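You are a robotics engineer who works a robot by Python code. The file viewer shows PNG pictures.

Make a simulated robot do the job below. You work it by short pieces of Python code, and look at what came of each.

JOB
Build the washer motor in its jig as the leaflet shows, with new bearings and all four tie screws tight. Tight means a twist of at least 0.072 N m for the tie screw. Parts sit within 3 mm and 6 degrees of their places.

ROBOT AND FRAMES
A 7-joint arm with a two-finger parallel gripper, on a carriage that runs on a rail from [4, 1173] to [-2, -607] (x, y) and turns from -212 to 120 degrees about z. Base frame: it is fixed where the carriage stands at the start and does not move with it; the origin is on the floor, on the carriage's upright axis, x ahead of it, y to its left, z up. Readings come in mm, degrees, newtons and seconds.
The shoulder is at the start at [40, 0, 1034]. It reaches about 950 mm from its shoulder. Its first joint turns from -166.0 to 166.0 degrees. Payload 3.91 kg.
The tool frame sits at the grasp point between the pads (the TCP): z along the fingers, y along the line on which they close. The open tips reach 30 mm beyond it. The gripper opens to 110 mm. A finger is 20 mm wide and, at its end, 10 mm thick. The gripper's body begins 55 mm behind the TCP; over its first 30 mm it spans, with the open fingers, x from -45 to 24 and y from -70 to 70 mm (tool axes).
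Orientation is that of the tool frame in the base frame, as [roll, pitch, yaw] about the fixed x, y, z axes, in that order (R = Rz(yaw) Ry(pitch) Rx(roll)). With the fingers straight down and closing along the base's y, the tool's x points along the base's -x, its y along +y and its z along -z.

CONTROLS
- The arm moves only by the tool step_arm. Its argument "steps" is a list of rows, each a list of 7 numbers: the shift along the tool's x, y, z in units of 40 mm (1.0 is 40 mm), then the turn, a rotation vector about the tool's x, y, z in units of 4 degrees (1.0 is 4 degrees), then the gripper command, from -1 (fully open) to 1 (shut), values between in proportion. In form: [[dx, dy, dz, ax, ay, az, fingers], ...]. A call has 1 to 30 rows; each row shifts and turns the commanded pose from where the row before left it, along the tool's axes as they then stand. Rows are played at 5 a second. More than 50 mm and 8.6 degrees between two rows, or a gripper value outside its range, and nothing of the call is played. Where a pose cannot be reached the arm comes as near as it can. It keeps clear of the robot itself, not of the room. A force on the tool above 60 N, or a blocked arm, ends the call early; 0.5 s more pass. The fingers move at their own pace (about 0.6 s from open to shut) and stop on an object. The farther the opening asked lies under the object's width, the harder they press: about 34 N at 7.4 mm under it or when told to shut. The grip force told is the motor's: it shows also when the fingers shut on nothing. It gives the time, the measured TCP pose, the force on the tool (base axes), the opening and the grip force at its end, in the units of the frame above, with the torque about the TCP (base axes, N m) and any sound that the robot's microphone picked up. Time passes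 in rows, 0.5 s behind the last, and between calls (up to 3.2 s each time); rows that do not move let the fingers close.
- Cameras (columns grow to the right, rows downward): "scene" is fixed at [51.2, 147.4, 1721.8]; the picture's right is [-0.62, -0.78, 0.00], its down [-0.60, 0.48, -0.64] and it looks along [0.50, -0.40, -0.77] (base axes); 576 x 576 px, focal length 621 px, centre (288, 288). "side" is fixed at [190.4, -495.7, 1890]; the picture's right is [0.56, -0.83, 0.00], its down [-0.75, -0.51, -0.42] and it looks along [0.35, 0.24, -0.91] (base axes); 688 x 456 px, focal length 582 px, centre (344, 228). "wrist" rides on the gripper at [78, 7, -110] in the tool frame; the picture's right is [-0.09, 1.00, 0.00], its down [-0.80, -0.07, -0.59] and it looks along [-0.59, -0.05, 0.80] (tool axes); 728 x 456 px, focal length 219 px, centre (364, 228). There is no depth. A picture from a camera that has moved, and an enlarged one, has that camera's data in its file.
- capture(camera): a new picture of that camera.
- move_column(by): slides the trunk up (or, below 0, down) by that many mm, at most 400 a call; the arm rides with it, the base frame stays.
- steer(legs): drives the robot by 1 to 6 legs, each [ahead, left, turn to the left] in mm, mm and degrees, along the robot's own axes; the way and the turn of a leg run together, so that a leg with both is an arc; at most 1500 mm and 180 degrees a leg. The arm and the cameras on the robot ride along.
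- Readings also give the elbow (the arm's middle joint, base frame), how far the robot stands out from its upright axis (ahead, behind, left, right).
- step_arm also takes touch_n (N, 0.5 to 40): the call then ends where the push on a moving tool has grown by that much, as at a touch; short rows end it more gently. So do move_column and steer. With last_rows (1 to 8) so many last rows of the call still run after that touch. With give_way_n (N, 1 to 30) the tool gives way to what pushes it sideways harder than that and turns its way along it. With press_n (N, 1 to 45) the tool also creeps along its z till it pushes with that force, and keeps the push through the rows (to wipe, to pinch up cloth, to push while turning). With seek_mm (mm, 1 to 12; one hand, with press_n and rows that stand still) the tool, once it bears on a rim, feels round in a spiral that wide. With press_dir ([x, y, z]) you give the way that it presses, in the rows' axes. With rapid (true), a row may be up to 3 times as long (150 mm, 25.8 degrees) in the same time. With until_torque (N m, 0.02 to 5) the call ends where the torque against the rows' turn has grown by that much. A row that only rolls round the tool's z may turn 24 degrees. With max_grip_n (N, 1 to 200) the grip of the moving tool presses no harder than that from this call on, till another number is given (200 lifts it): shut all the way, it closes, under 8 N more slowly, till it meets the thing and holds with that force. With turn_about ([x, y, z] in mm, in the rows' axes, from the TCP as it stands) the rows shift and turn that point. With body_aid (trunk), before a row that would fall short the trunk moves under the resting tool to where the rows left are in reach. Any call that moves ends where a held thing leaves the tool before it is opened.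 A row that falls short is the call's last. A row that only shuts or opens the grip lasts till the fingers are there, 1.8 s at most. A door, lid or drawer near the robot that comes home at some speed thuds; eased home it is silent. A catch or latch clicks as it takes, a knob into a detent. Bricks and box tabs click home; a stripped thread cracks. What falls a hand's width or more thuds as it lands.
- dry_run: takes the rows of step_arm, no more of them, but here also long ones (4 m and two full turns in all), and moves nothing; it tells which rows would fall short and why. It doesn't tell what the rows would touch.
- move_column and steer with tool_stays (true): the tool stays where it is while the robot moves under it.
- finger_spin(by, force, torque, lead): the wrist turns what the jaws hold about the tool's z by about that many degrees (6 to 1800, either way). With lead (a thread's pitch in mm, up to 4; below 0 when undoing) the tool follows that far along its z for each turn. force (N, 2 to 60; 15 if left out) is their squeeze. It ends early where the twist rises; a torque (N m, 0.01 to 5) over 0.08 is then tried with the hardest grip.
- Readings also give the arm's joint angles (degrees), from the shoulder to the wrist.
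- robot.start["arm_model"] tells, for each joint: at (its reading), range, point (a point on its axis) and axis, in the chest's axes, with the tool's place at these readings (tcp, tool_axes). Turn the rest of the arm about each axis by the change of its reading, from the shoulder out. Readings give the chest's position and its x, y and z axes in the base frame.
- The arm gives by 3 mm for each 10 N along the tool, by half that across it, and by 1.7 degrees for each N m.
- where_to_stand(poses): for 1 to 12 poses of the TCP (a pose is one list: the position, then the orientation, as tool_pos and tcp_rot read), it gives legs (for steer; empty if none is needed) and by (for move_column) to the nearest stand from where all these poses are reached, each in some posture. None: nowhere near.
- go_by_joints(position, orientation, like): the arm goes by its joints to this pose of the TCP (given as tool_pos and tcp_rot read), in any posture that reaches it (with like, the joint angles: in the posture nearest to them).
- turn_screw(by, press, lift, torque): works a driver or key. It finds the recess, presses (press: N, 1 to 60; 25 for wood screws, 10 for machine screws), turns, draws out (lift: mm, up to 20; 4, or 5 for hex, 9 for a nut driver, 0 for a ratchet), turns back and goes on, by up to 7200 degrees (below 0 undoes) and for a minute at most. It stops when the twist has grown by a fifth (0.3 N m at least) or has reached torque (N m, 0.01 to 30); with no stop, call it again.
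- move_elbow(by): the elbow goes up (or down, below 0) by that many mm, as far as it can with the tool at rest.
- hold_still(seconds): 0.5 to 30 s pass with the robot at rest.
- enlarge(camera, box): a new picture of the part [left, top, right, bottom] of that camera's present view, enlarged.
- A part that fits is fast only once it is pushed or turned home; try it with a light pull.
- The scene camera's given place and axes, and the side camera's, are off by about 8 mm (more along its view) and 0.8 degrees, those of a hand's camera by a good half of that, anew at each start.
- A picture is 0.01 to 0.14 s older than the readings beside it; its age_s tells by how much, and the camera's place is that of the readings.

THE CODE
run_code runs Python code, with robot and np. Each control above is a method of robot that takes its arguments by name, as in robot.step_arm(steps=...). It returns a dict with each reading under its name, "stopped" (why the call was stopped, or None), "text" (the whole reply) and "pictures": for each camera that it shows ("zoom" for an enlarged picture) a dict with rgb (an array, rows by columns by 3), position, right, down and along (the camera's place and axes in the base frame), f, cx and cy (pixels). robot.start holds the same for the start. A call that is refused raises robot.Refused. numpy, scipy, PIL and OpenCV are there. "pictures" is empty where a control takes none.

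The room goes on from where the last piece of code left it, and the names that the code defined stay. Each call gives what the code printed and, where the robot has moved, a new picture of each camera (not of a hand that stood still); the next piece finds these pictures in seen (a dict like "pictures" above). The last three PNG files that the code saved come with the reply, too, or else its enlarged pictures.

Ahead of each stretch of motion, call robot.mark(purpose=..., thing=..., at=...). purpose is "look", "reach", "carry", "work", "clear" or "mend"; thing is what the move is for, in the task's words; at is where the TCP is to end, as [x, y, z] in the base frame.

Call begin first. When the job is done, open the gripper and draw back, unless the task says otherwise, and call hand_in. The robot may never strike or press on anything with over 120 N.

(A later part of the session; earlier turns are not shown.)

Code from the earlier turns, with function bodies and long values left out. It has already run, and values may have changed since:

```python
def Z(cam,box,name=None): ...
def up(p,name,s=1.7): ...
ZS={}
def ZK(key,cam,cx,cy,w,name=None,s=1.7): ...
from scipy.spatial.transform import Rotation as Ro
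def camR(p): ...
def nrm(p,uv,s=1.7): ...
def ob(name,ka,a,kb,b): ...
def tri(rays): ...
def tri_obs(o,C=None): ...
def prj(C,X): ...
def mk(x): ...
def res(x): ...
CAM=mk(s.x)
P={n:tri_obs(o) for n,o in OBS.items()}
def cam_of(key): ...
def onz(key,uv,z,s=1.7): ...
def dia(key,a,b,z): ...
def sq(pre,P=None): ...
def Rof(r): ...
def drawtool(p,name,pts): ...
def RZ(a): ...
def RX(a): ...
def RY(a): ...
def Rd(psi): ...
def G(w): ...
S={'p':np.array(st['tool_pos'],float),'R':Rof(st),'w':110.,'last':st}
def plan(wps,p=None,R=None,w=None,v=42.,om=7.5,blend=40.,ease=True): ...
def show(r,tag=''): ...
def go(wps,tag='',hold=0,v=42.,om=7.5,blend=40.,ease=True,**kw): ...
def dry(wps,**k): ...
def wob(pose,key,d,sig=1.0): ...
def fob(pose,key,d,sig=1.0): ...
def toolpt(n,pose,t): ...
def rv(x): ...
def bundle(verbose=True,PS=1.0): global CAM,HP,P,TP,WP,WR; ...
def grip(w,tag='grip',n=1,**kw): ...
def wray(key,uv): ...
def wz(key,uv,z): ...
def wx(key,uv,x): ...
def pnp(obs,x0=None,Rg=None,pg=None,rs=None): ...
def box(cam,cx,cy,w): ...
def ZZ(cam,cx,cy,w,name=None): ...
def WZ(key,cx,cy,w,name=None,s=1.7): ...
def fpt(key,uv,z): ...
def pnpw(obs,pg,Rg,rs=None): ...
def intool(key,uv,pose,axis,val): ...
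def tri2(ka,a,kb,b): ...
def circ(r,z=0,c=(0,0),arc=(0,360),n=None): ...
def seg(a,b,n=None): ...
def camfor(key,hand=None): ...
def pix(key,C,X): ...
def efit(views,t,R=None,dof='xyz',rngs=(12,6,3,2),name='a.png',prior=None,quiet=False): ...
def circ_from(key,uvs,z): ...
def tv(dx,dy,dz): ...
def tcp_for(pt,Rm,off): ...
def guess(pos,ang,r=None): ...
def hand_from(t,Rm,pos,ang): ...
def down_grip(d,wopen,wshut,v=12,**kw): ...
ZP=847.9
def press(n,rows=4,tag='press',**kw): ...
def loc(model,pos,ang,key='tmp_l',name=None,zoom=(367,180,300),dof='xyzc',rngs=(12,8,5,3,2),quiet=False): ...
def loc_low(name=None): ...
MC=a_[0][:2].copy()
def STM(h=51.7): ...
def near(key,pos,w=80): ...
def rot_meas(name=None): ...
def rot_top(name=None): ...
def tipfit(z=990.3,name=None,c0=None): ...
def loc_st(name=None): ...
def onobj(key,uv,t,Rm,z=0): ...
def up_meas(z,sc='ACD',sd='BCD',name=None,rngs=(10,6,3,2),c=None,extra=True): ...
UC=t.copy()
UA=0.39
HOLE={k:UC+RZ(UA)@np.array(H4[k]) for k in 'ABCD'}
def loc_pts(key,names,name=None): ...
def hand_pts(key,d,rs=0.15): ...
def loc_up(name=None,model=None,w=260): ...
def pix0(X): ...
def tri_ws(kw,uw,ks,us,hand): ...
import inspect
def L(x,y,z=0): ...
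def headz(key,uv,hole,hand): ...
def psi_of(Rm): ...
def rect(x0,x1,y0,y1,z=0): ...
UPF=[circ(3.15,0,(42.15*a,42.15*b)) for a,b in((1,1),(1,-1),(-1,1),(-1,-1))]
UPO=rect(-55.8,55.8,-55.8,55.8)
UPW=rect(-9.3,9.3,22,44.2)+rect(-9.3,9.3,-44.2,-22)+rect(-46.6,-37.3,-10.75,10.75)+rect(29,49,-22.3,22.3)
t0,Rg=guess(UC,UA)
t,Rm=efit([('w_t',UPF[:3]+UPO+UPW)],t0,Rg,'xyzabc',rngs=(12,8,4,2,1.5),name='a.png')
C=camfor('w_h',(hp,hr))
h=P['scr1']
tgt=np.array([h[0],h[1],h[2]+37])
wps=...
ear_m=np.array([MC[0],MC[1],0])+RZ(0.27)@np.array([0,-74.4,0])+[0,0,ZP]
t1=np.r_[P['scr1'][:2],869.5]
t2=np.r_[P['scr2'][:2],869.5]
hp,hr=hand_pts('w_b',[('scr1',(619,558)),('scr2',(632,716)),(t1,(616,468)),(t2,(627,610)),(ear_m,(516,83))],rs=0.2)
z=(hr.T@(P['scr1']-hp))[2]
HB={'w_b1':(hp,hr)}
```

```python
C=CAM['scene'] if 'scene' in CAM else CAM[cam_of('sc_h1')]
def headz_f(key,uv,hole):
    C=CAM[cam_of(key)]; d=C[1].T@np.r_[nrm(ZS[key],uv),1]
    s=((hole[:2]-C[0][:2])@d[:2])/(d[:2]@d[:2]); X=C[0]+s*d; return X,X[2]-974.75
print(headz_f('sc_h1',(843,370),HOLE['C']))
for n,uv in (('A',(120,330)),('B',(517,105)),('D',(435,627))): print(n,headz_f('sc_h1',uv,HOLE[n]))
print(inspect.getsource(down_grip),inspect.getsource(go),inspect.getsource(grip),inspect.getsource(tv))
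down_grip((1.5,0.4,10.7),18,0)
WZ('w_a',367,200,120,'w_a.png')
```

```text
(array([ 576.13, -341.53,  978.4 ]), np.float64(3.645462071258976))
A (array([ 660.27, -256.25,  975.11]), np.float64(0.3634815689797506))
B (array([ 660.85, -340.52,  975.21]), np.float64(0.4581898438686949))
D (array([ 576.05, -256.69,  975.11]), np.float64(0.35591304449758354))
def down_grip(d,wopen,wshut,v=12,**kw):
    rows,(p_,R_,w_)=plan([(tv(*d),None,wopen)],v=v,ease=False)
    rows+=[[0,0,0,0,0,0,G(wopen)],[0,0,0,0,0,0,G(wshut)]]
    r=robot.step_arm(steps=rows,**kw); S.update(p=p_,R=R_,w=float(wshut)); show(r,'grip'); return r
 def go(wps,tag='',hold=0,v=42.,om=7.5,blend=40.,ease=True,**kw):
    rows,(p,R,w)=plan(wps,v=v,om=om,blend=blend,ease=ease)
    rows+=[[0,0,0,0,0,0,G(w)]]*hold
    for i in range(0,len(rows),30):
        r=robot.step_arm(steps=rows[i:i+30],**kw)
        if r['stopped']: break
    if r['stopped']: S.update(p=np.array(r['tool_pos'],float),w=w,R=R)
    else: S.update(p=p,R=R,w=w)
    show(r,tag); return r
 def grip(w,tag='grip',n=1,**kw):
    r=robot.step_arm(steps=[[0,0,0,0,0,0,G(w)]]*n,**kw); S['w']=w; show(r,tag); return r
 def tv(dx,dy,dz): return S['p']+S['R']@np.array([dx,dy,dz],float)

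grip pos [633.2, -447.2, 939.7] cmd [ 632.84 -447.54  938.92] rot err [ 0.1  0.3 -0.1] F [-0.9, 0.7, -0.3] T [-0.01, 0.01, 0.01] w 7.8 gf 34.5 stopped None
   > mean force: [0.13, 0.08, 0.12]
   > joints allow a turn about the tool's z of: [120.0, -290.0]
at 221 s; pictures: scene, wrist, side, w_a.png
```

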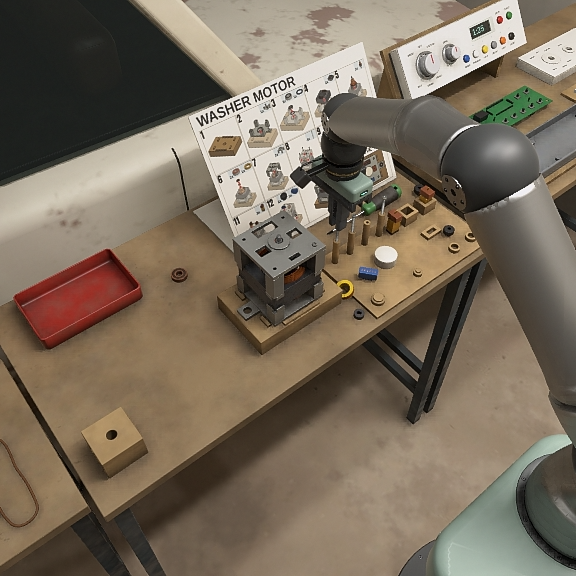

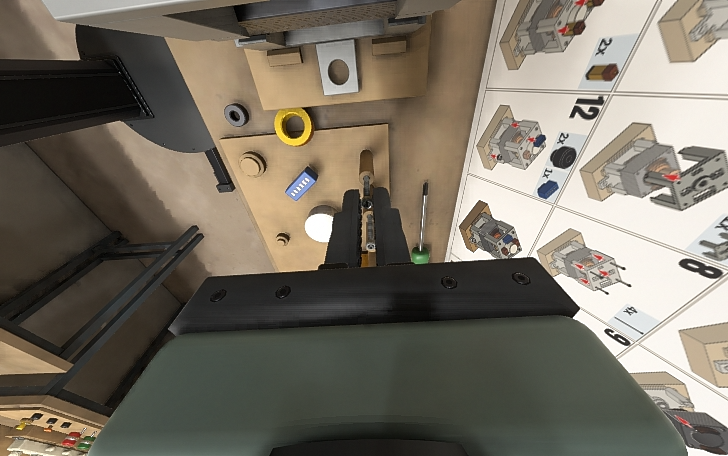

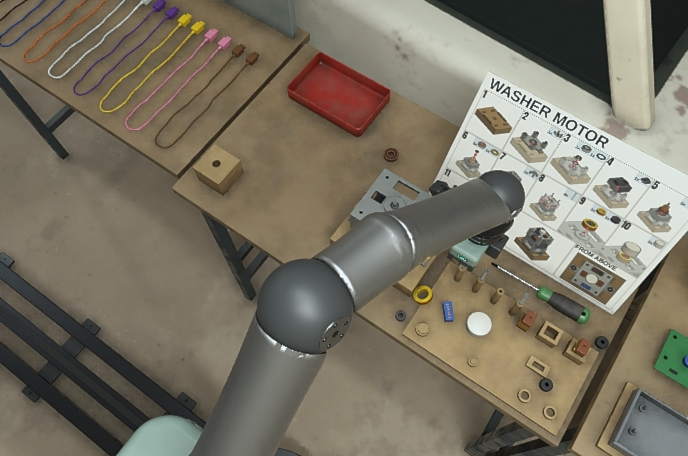

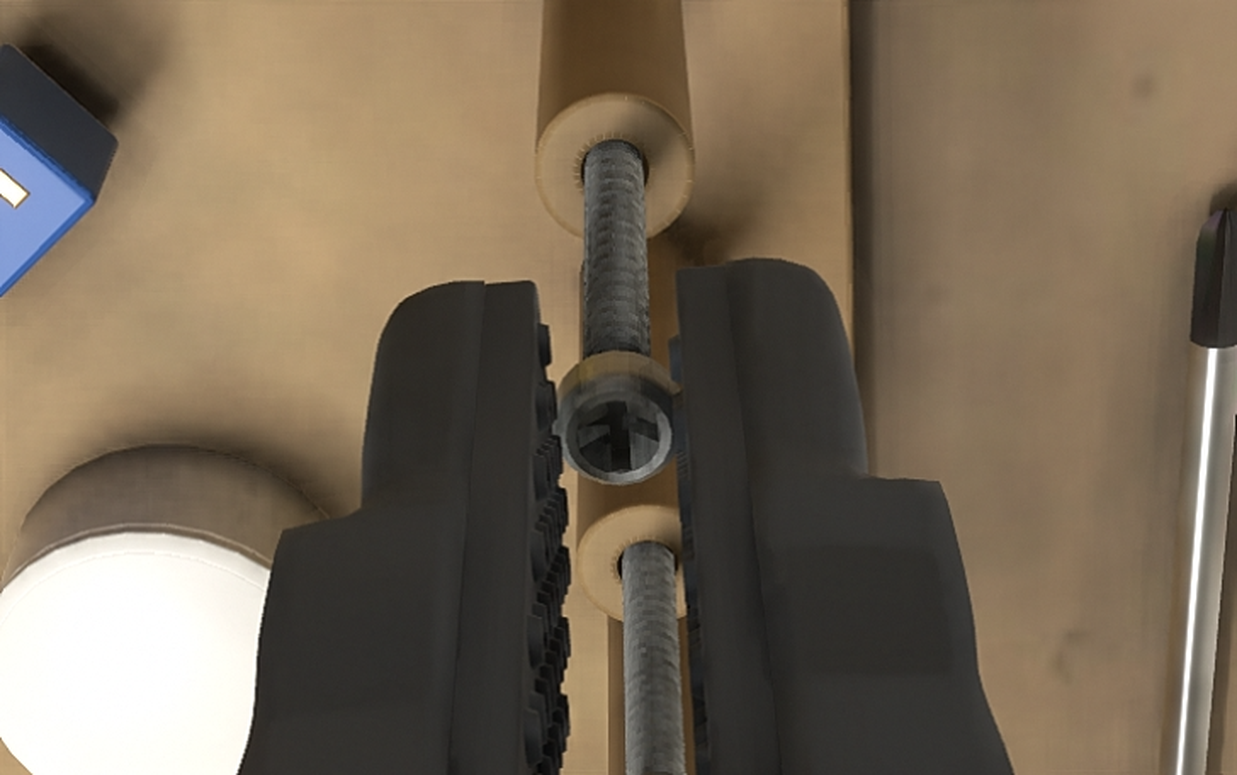

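```python
H=HOLE['A']
robot.mark(purpose='carry',thing='tie screw',at=[float(H[0]),float(H[1]),1006.7])
p=S['p'].copy()
wps=[(p+[0,0,85],None,0),(np.array([p[0]+3,p[1]+25,1125]),None,0),(np.array([H[0]-2,H[1]-30,1128]),None,0),(np.array([H[0],H[1],1116]),None,0)]
go(wps,'over A',hold=1,v=36)
hp,hr=loc_up('a.png',model=UPF+UPO+UPW,w=300)
WZ('w_a',367,165,120,'w_a.png')
def pixf(cam,X):
    C=CAM[cam]; v=C[1]@(np.array(X)-C[0]); d=seen[cam]; return v[:2]/v[2]*d['f']+[d['cx'],d['cy']]
print(CAM.keys())
u=pixf(cam_of('sc_x'),H+[0,0,10]); ZK('sc_t','scene',u[0],u[1],60,'sc_t.png')
```

```text
over A pos [662.6, -255.7, 1112.4] cmd [ 660.39 -256.07 1116.  ] rot err [-0.2  0.  -0.1] F [-0.3, -0.6, -1.3] T [-0.04, 0.0, 0.0] w 7.7 gf 34.2 stopped None
   > joints allow a turn about the tool's z of: [90.0, -290.0]
fit [-42.4  -42.76 140.02] rot [-0.    0.   -0.01] inl 360 / 448
hand [ 661.67 -255.46 1114.46] read [662.6, -255.7, 1112.4]
dict_keys(['scene', 'side'])
at 223 s; pictures: scene, wrist, side, a.png, w_a.png, sc_t.png
```

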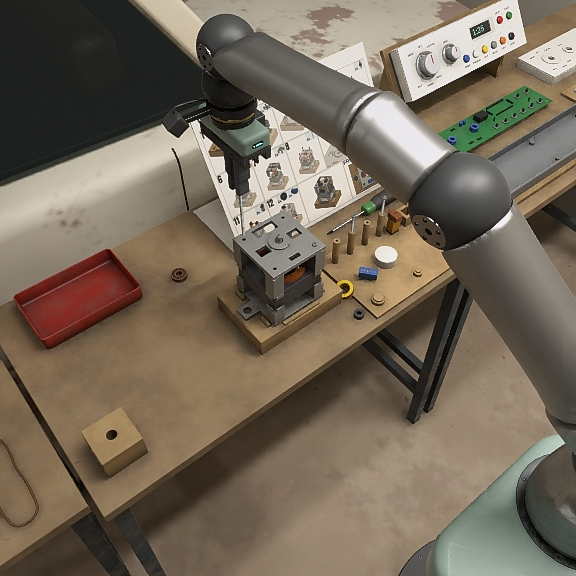

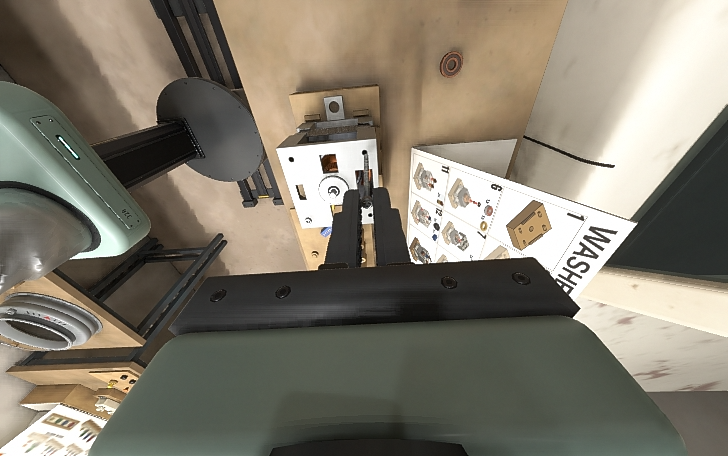

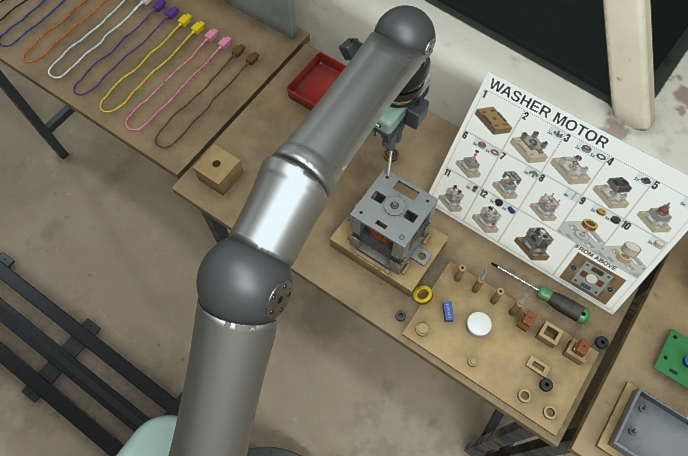

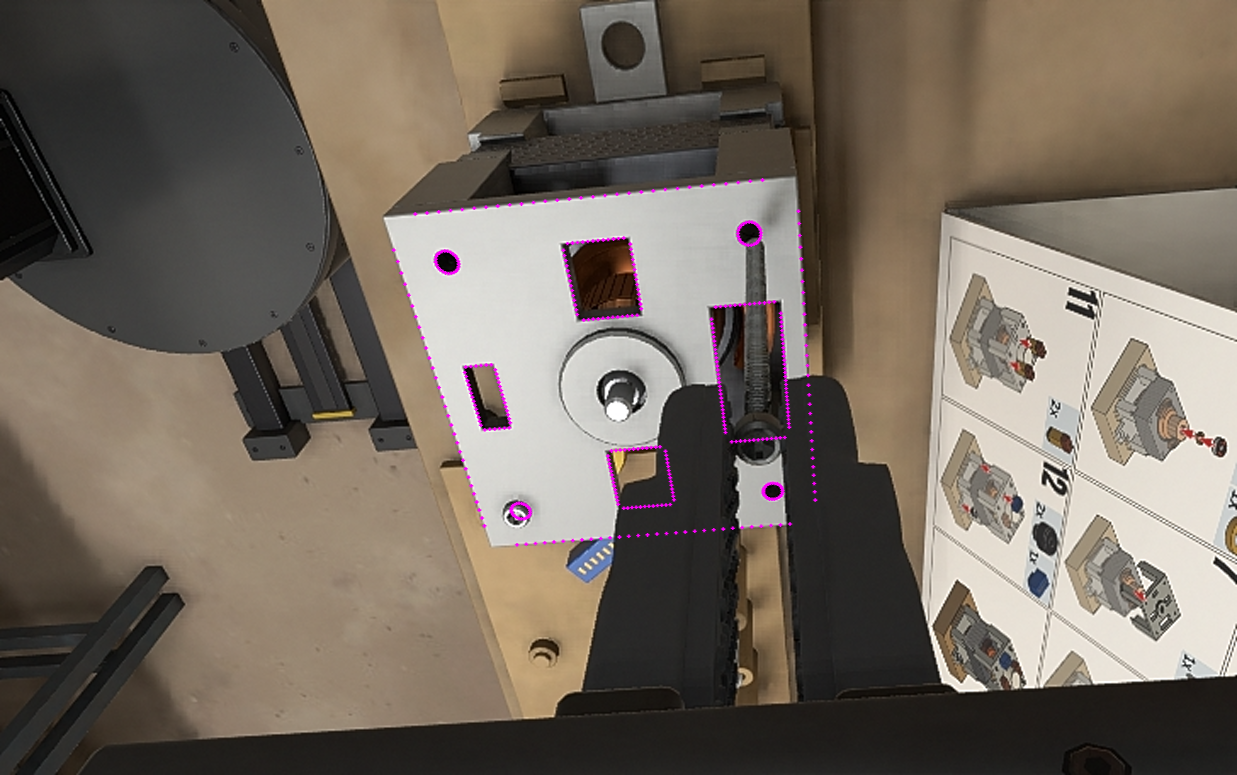

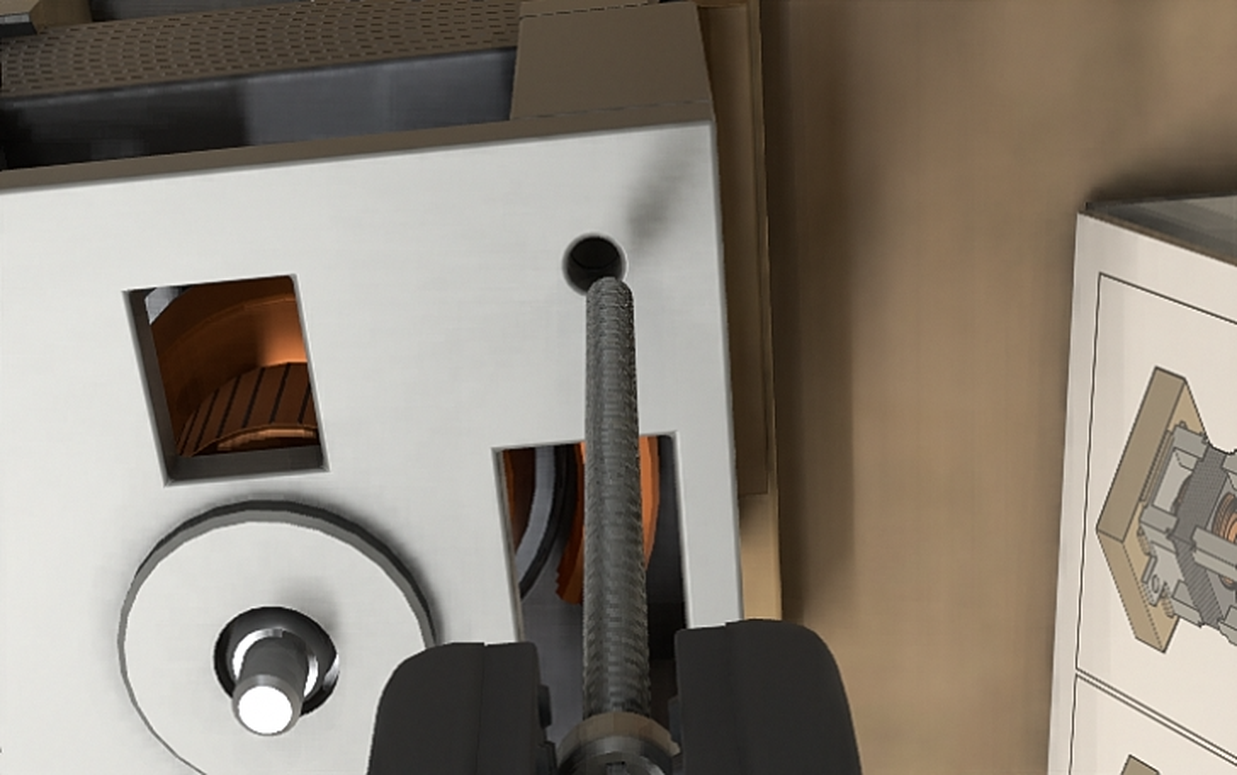

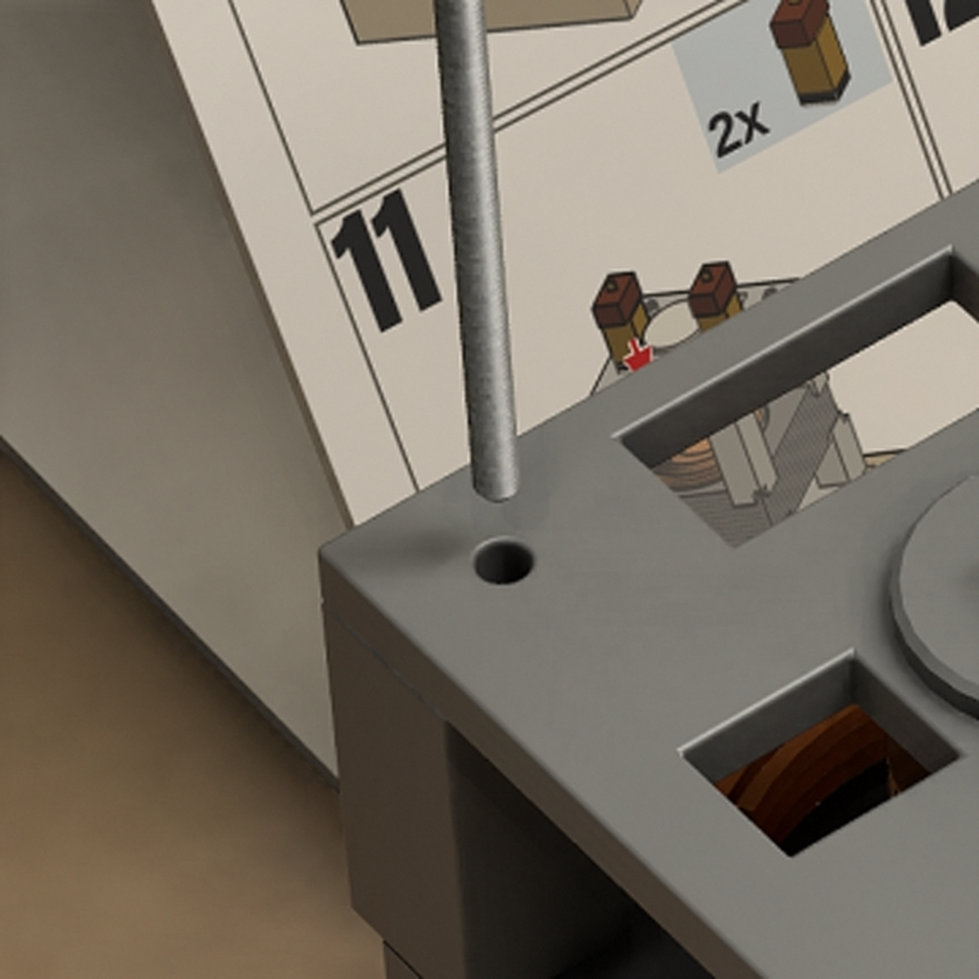

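```python
X,e=tri_ws('w_a',(610,296),'sc_t',(495,488),(hp,hr)); Hh,e2=tri_ws('w_a',(595,264),'sc_t',(503,561),(hp,hr))
print(X,e,Hh,e2,'tip-hole',X-Hh,'tip in tool',hr.T@(X-hp))
print(np.degrees(Ro.from_matrix(hr@Rd(-90).T).as_rotvec()))
u=pixf('side',H+[0,0,10]); ZK('sd_t','side',u[0],u[1],90,'sd_t.png')
```

```text
[ 661.88 -256.8   983.94] 0.3222088465505579 [ 660.38 -256.15  974.85] 0.2674647492939424 tip-hole [ 1.5  -0.65  9.09] tip in tool [ -0.65   0.49 130.53]
[-0.3   0.12 -0.11]
at 223 s; pictures: sd_t.png
```

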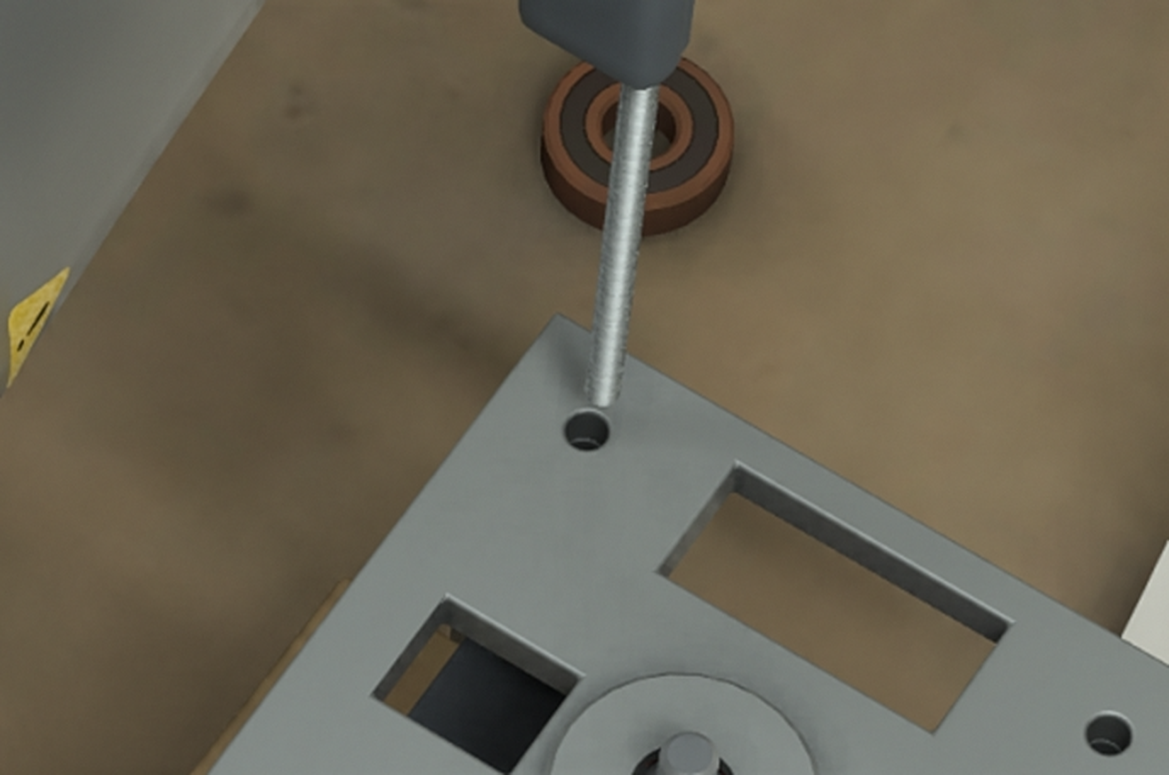

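```python
def feed(dxy,h,depth=108.5,tn=2.5):
    p=S['p'].copy(); R=S['R']
    q=p+[dxy[0],dxy[1],0]
    zs=[-(h-3.5),-(h-2),-h,-(h+2),-(h+5)]
    z=-(h+5)
    while z>-(depth-12): z-=10; zs.append(z)
    while z>-depth: z-=2.5; zs.append(z)
    pts=[q+[0,0,z] for z in zs]; rows=[]; c=p
    for t in pts:
        d=R.T@(t-c)/40; rows.append([*map(float,d),0,0,0,G(S['w'])]); c=t
    r=robot.step_arm(steps=rows,touch_n=tn)
    S['p']=np.array(r['tool_pos'],float) if r['stopped'] else c
    show(r,'feed'); print('went',S['p']-p); return r
r=feed((-1.5,0.65),9.1,depth=108.5)
WZ('w_a',367,200,120,'w_a.png')
```

```text
feed pos [659.5, -256.8, 1029.1] cmd [ 659.5 -256.8 1029.1] rot err [-0.1  0.  -0.1] F [0.4, 0.5, 0.3] T [-0.01, -0.01, 0.0] w 7.7 gf 34.0 stopped stopped in row 13: the force on the tool changed by as much as was asked; the commanded pose now lies on the row's line, as far along as the tool got
   > joints allow a turn about the tool's z of: [90.0, -290.0]
   > stopped in row 13: the force on the tool changed by as much as was asked; the commanded pose now lies on the row's line, as far along as the tool got
went [ -0.89  -0.73 -86.9 ]
at 228 s; pictures: scene, wrist, side, w_a.png
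```

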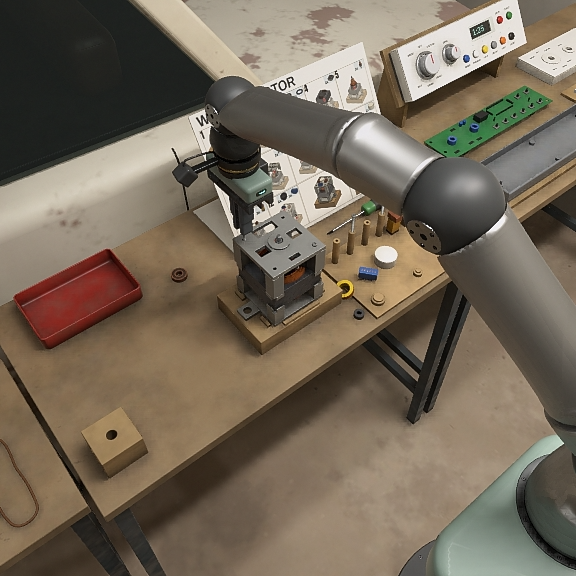

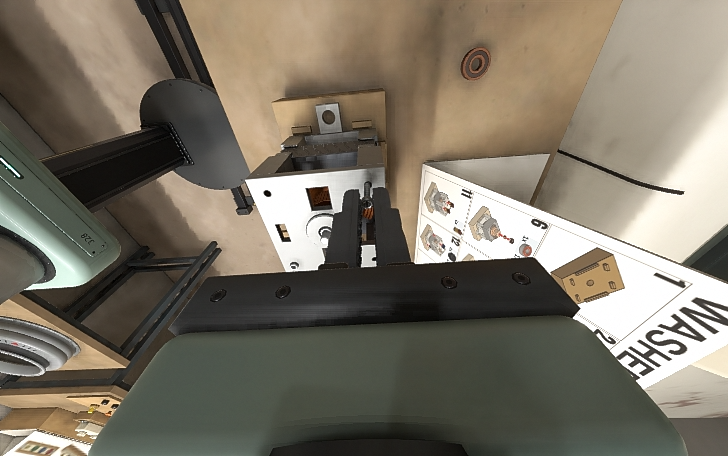

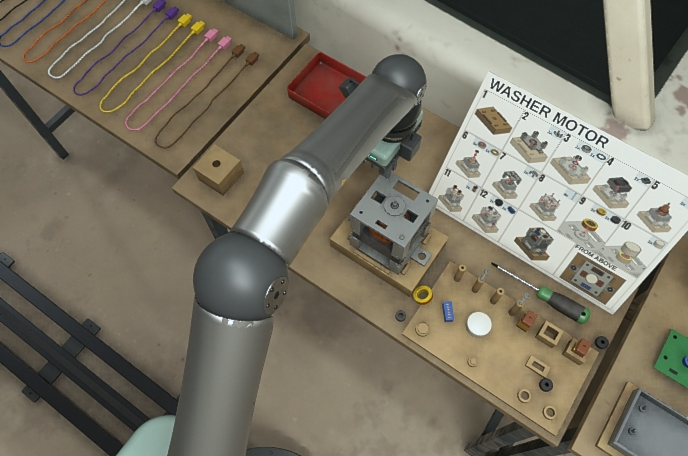

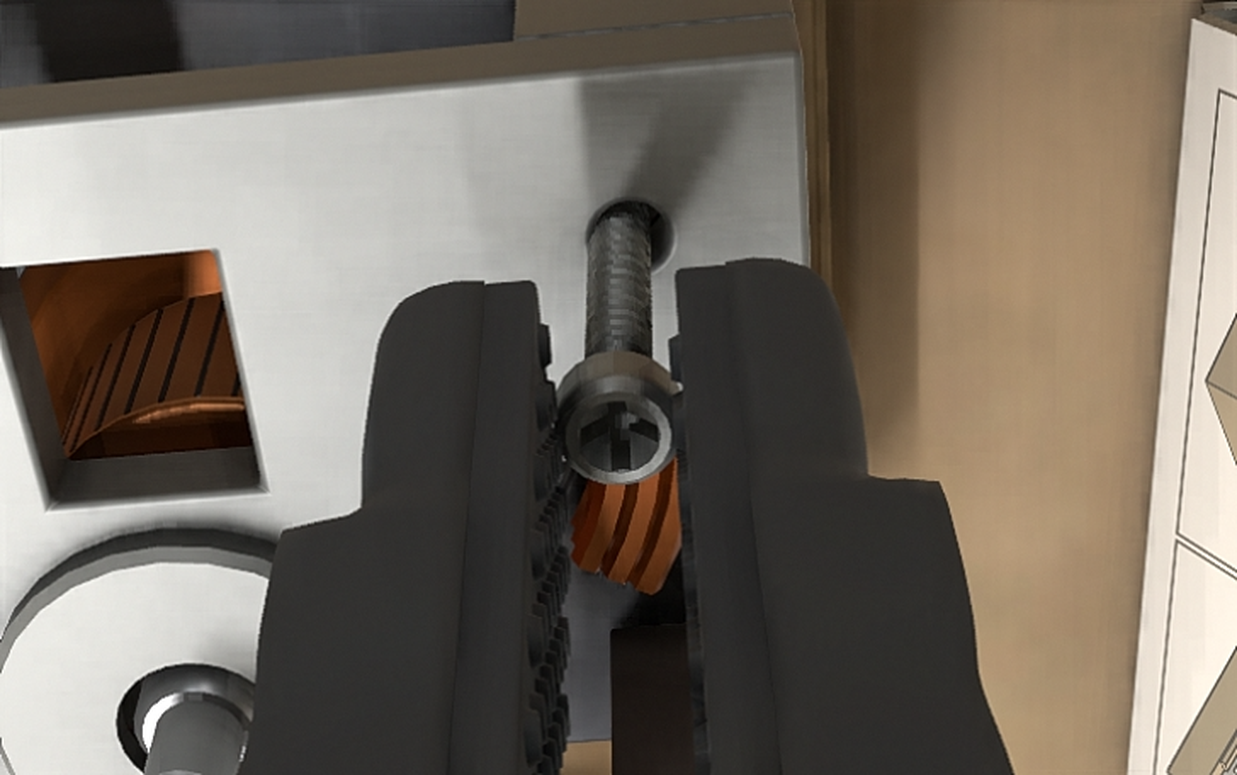

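```python
hp,hr=loc_up(None,model=UPF+UPO+UPW,w=300)
print('head centre',hp+hr@np.array([-0.2,0,26]),'hole',H)
dz=hp[2]-1007.96
def relrows(ds,**kw):
    rows=[[*map(float,S['R'].T@np.array(d,float)/40),0,0,0,G(S['w'])] for d in ds]
    p=S['p'].copy(); r=robot.step_arm(steps=rows,**kw)
    S['p']=np.array(r['tool_pos'],float) if r['stopped'] else p+np.sum(ds,0)
    show(r,'rel'); return r
n=int((dz+2.5)/3)+1
r=relrows([(0.9,-0.2,-0.5)]+[(0,0,-(dz+2)/n)]*n,touch_n=3.5)
hp,hr=loc_up(None,model=UPF+UPO+UPW,w=300)
WZ('w_a',367,200,120,'w_a.png')
```

```text
fit [-42.23 -40.4   55.68] rot [-0. -0.  0.] inl 276 / 448
hand [ 659.11 -256.16 1030.2 ] read [659.5, -256.8, 1029.1]
head centre [ 659.06 -256.45 1004.2 ] hole [ 660.39 -256.07  974.75]
rel pos [661.1, -255.8, 1008.5] cmd [ 661.1 -255.8 1008.5] rot err [-0.1  0.1 -0.1] F [-0.3, 0.9, -0.5] T [0.03, 0.04, -0.02] w 7.7 gf 33.5 stopped stopped in row 10: the force on the tool changed by as much as was asked; the commanded pose now lies on the row's line, as far along as the tool got
   > joints allow a turn about the tool's z of: [90.0, -290.0]
   > stopped in row 10: the force on the tool changed by as much as was asked; the commanded pose now lies on the row's line, as far along as the tool got
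fit [-42.72 -40.92  34.13] rot [-0.   -0.    0.02] inl 219 / 448
hand [ 659.64 -255.73 1008.58] read [661.1, -255.8, 1008.5]
at 231 s; pictures: scene, wrist, side, w_a.png
```

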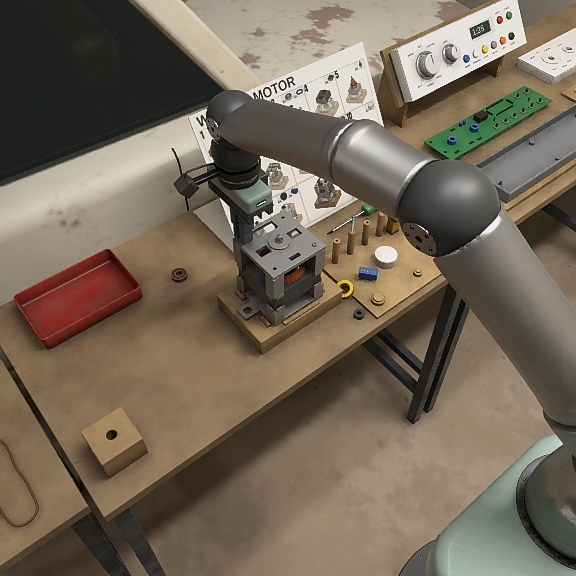

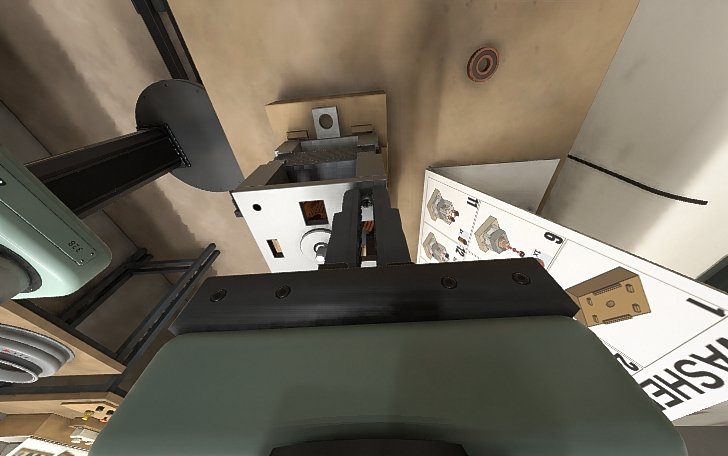

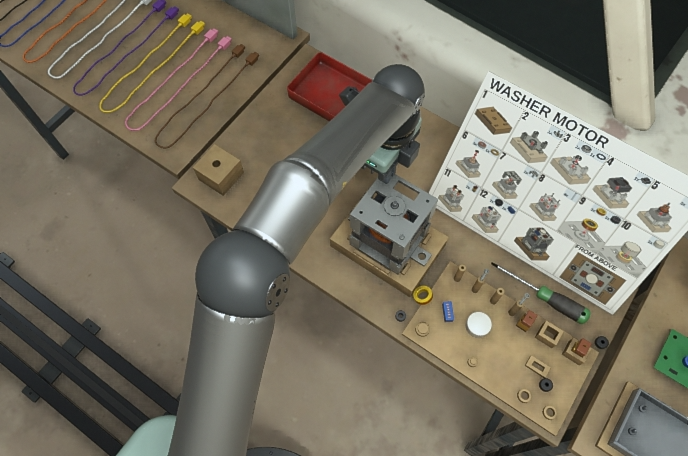

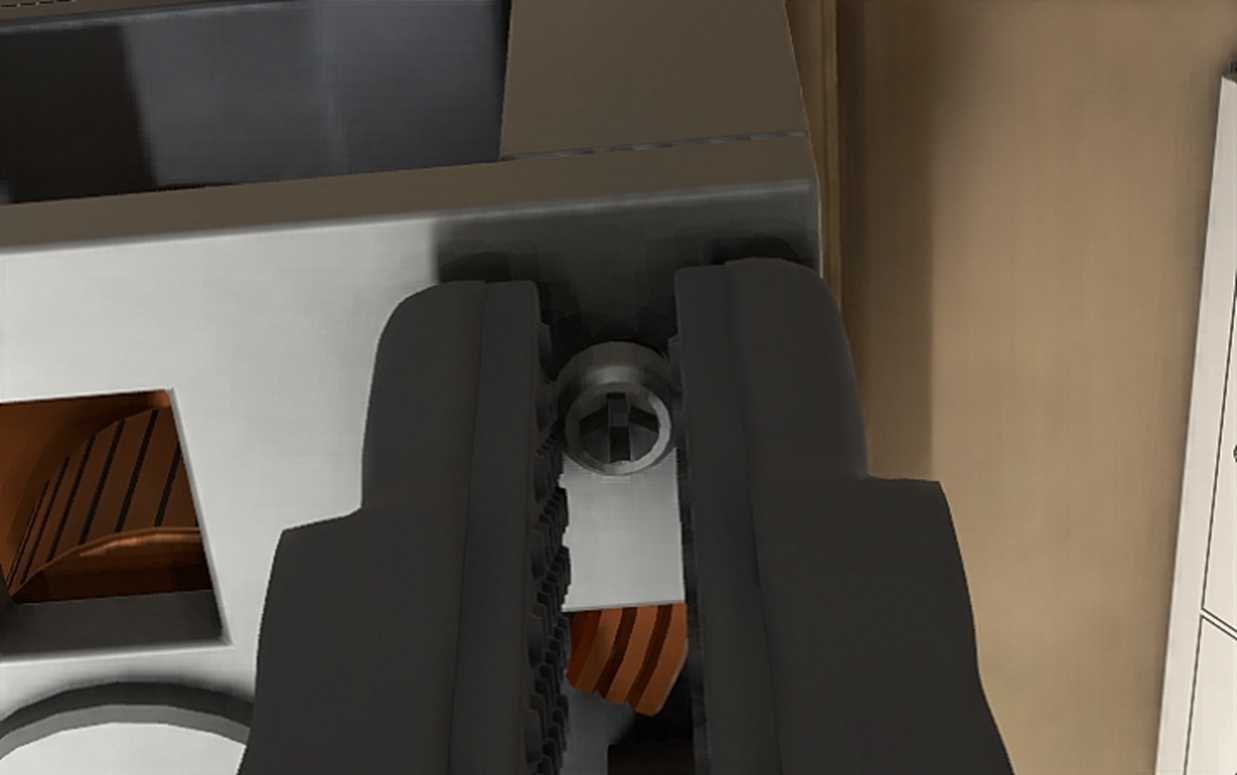

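```python
robot.mark(purpose='work',thing='tie screw',at=[float(H[0]),float(H[1]),1005.5])
def spin(by=1750,lead=0.7):
    r=robot.finger_spin(by=by,force=15,torque=0.11,lead=lead)
    S['last']=r; S['R']=Rof(r); S['p']=np.array(r['tool_pos'],float); S['w']=r['grip_width']
    print(r['text']); print('psi',psi_of(S['R']))
    WZ('w_a',367,200,120,'w_a.png'); return r
r=spin()
```

```text
time: 291.4
tool_pos: [659.7, -257.0, 1004.6]
tcp_rot: [-179.6, -0.4, 19.7]
wrist_force: [0.7, 0.8, -0.1]
mean force: [0.16, -0.06, 0.07]
ft_torque: [0.0, 0.03, 0.03]
grip_width: 15.0
grasp_force: 0.1
joint angles: [-26.6, 44.3, -31.3, 68.5, 22.9, 72.7, 156.7]
elbow: [305.6, -247.8, 1283.1]
trunk travel left (down, up): [-478.0, 112.0]
robot x, y, heading: [-1.7, -365.3, 0.1]
stands out: [763.0, 209.0, 1749.0, 453.0]
chest position: [-1.5, -364.5, 1033.0]
chest axes: [[1.0, 0.0049, 0.0], [-0.0049, 1.0, 0.0], [0.0, 0.0, 1.0]]
fingers rolled: 1150.0
strokes: 7
psi -160.30000000000112
at 291 s; pictures: scene, wrist, side, w_a.png
```

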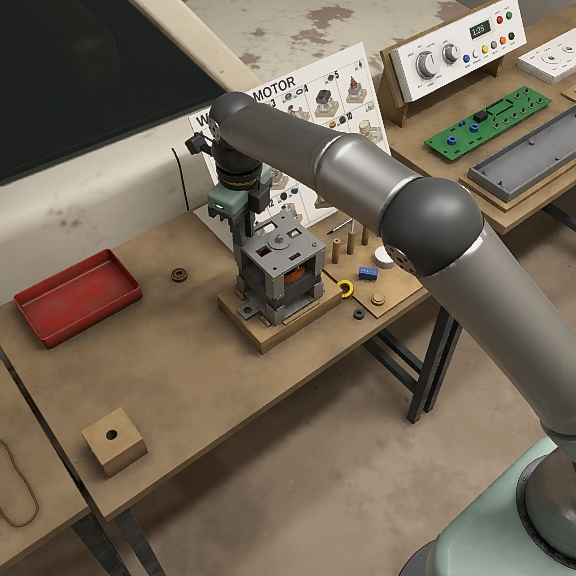

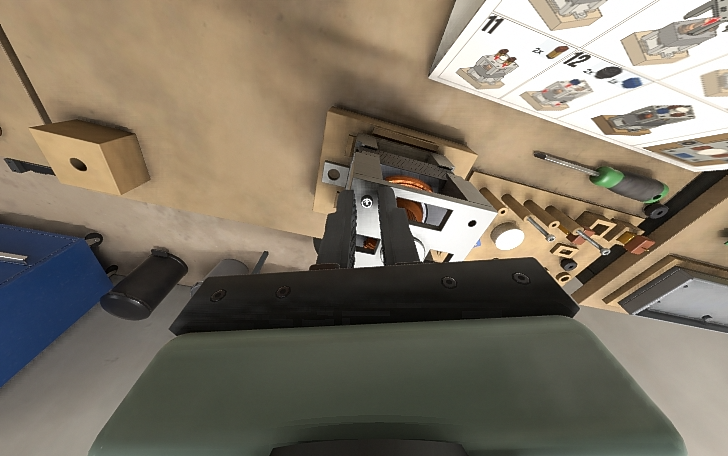

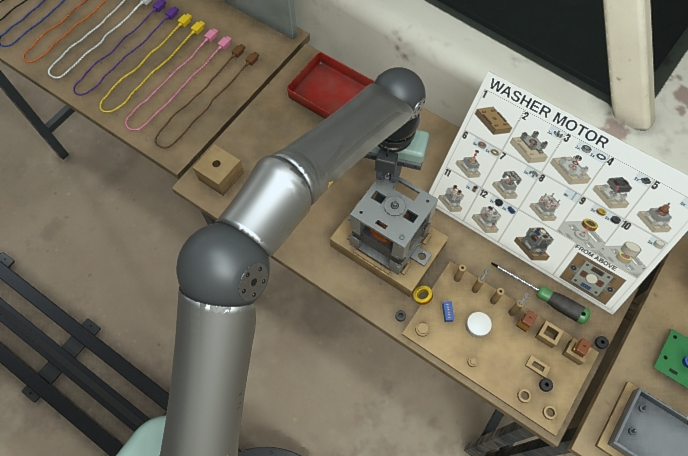

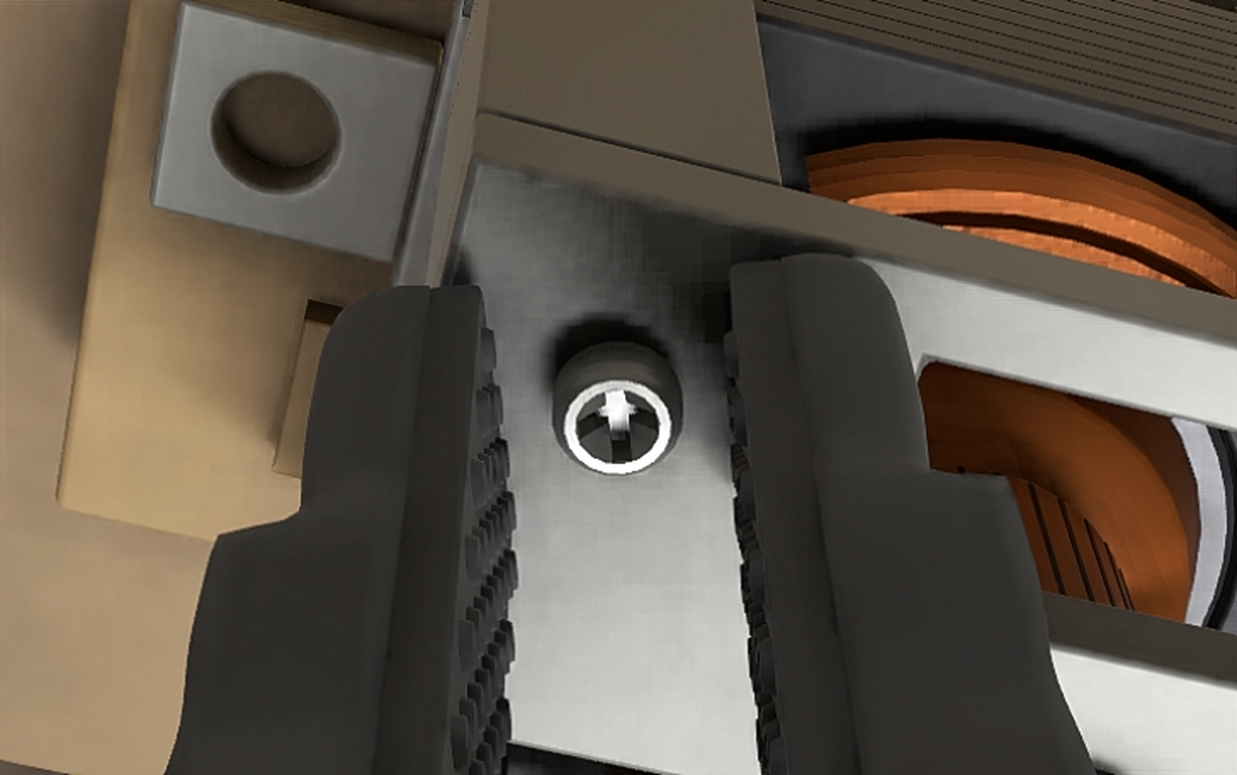

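```python
hp,hr=loc_up(None,model=UPF+UPO+UPW,w=300); print('tips over plate',(hp+hr@np.array([0,0,30]))[2]-974.75)
gap=(hp+hr@np.array([0,0,30]))[2]-974.75
r=spin(by=900,lead=float(np.clip((gap-0.6),0.05,0.7)))
```

```text
fit [-53.29  26.58  30.94] rot [-0.    0.   -0.02] inl 192 / 448
hand [ 659.69 -255.86 1006.21] read [659.7, -257.0, 1004.6]
tips over plate 1.4627496379936247
time: 330.1
tool_pos: [660.8, -256.3, 1005.5]
tcp_rot: [179.4, 0.4, 137.7]
wrist_force: [0.0, -0.6, -0.4]
mean force: [0.0, 0.07, 0.19]
ft_torque: [-0.02, 0.03, 0.0]
grip_width: 15.3
grasp_force: 0.1
joint angles: [-13.6, 40.9, -7.0, 69.1, 4.9, 69.6, 49.3]
elbow: [308.6, -305.5, 1295.1]
trunk travel left (down, up): [-478.0, 112.0]
robot x, y, heading: [-1.7, -365.3, 0.1]
stands out: [717.0, 209.0, 1749.0, 453.0]
chest position: [-1.5, -364.5, 1033.0]
chest axes: [[1.0, 0.0049, 0.0], [-0.0049, 1.0, 0.0], [0.0, 0.0, 1.0]]
fingers rolled: 416.0
strokes: 5
stopped: the twist at the wrist rose to the torque asked for
psi -42.30000000000783
at 330 s; pictures: scene, wrist, side, w_a.png
```

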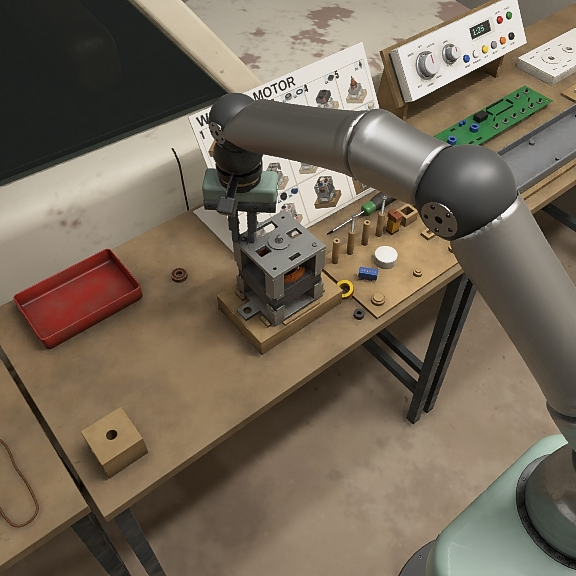

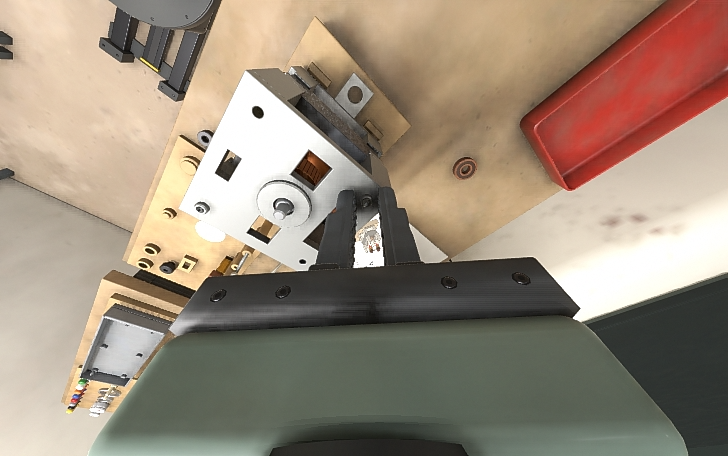

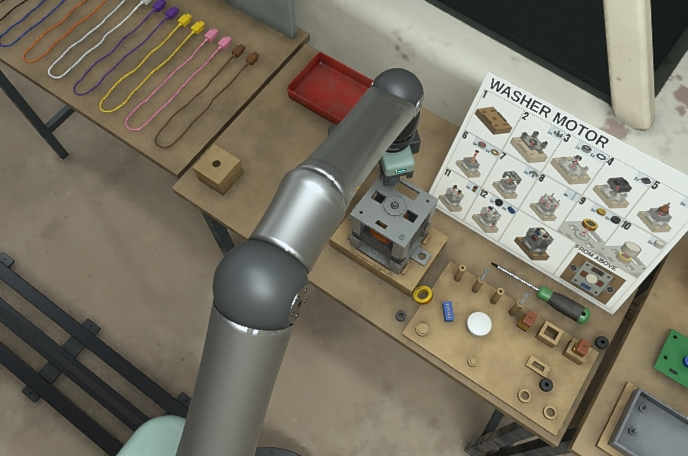

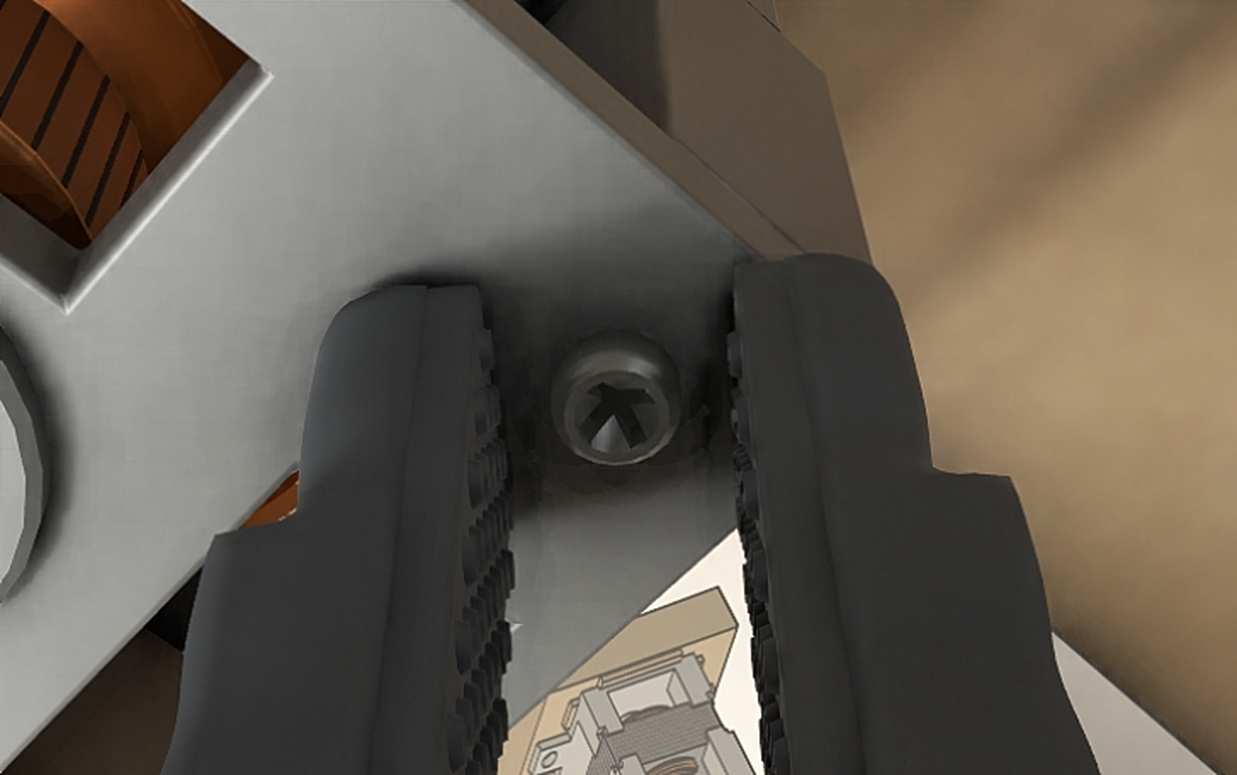

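```python
S['p']=np.array([660.2,-256.1,1005.5])
h=P['scr2']; tgt=np.array([h[0],h[1]+1.0,h[2]+38])
robot.mark(purpose='reach',thing='tie screw',at=list(map(float,h+[0,0,24.8])))
wps=[(S['p']+[0,0,32],S['R'],16),(np.array([645,-400,1035.]),Rd(-78),18),(np.array([h[0],h[1]+1,990.]),Rd(-90),18),(tgt,Rd(-90),18)]
go(wps,'to scr2',hold=1)
WZ('w_a',367,190,120,'w_a.png'); WZ('w_b',367,150,330,'w_b.png')
ZK('sc_h1','scene',280,255,96,'sc_h1.png')
```

```text
to scr2 pos [631.9, -489.1, 950.4] cmd [ 632.39 -488.23  950.73] rot err [ 0.2  0.2 -0.1] F [-0.3, 0.7, 0.4] T [0.02, -0.04, -0.01] w 18.4 gf 0.0 stopped None
   > joints allow a turn about the tool's z of: [130.0, -280.0]
at 333 s; pictures: scene, wrist, side, w_a.png, w_b.png, sc_h1.png
```

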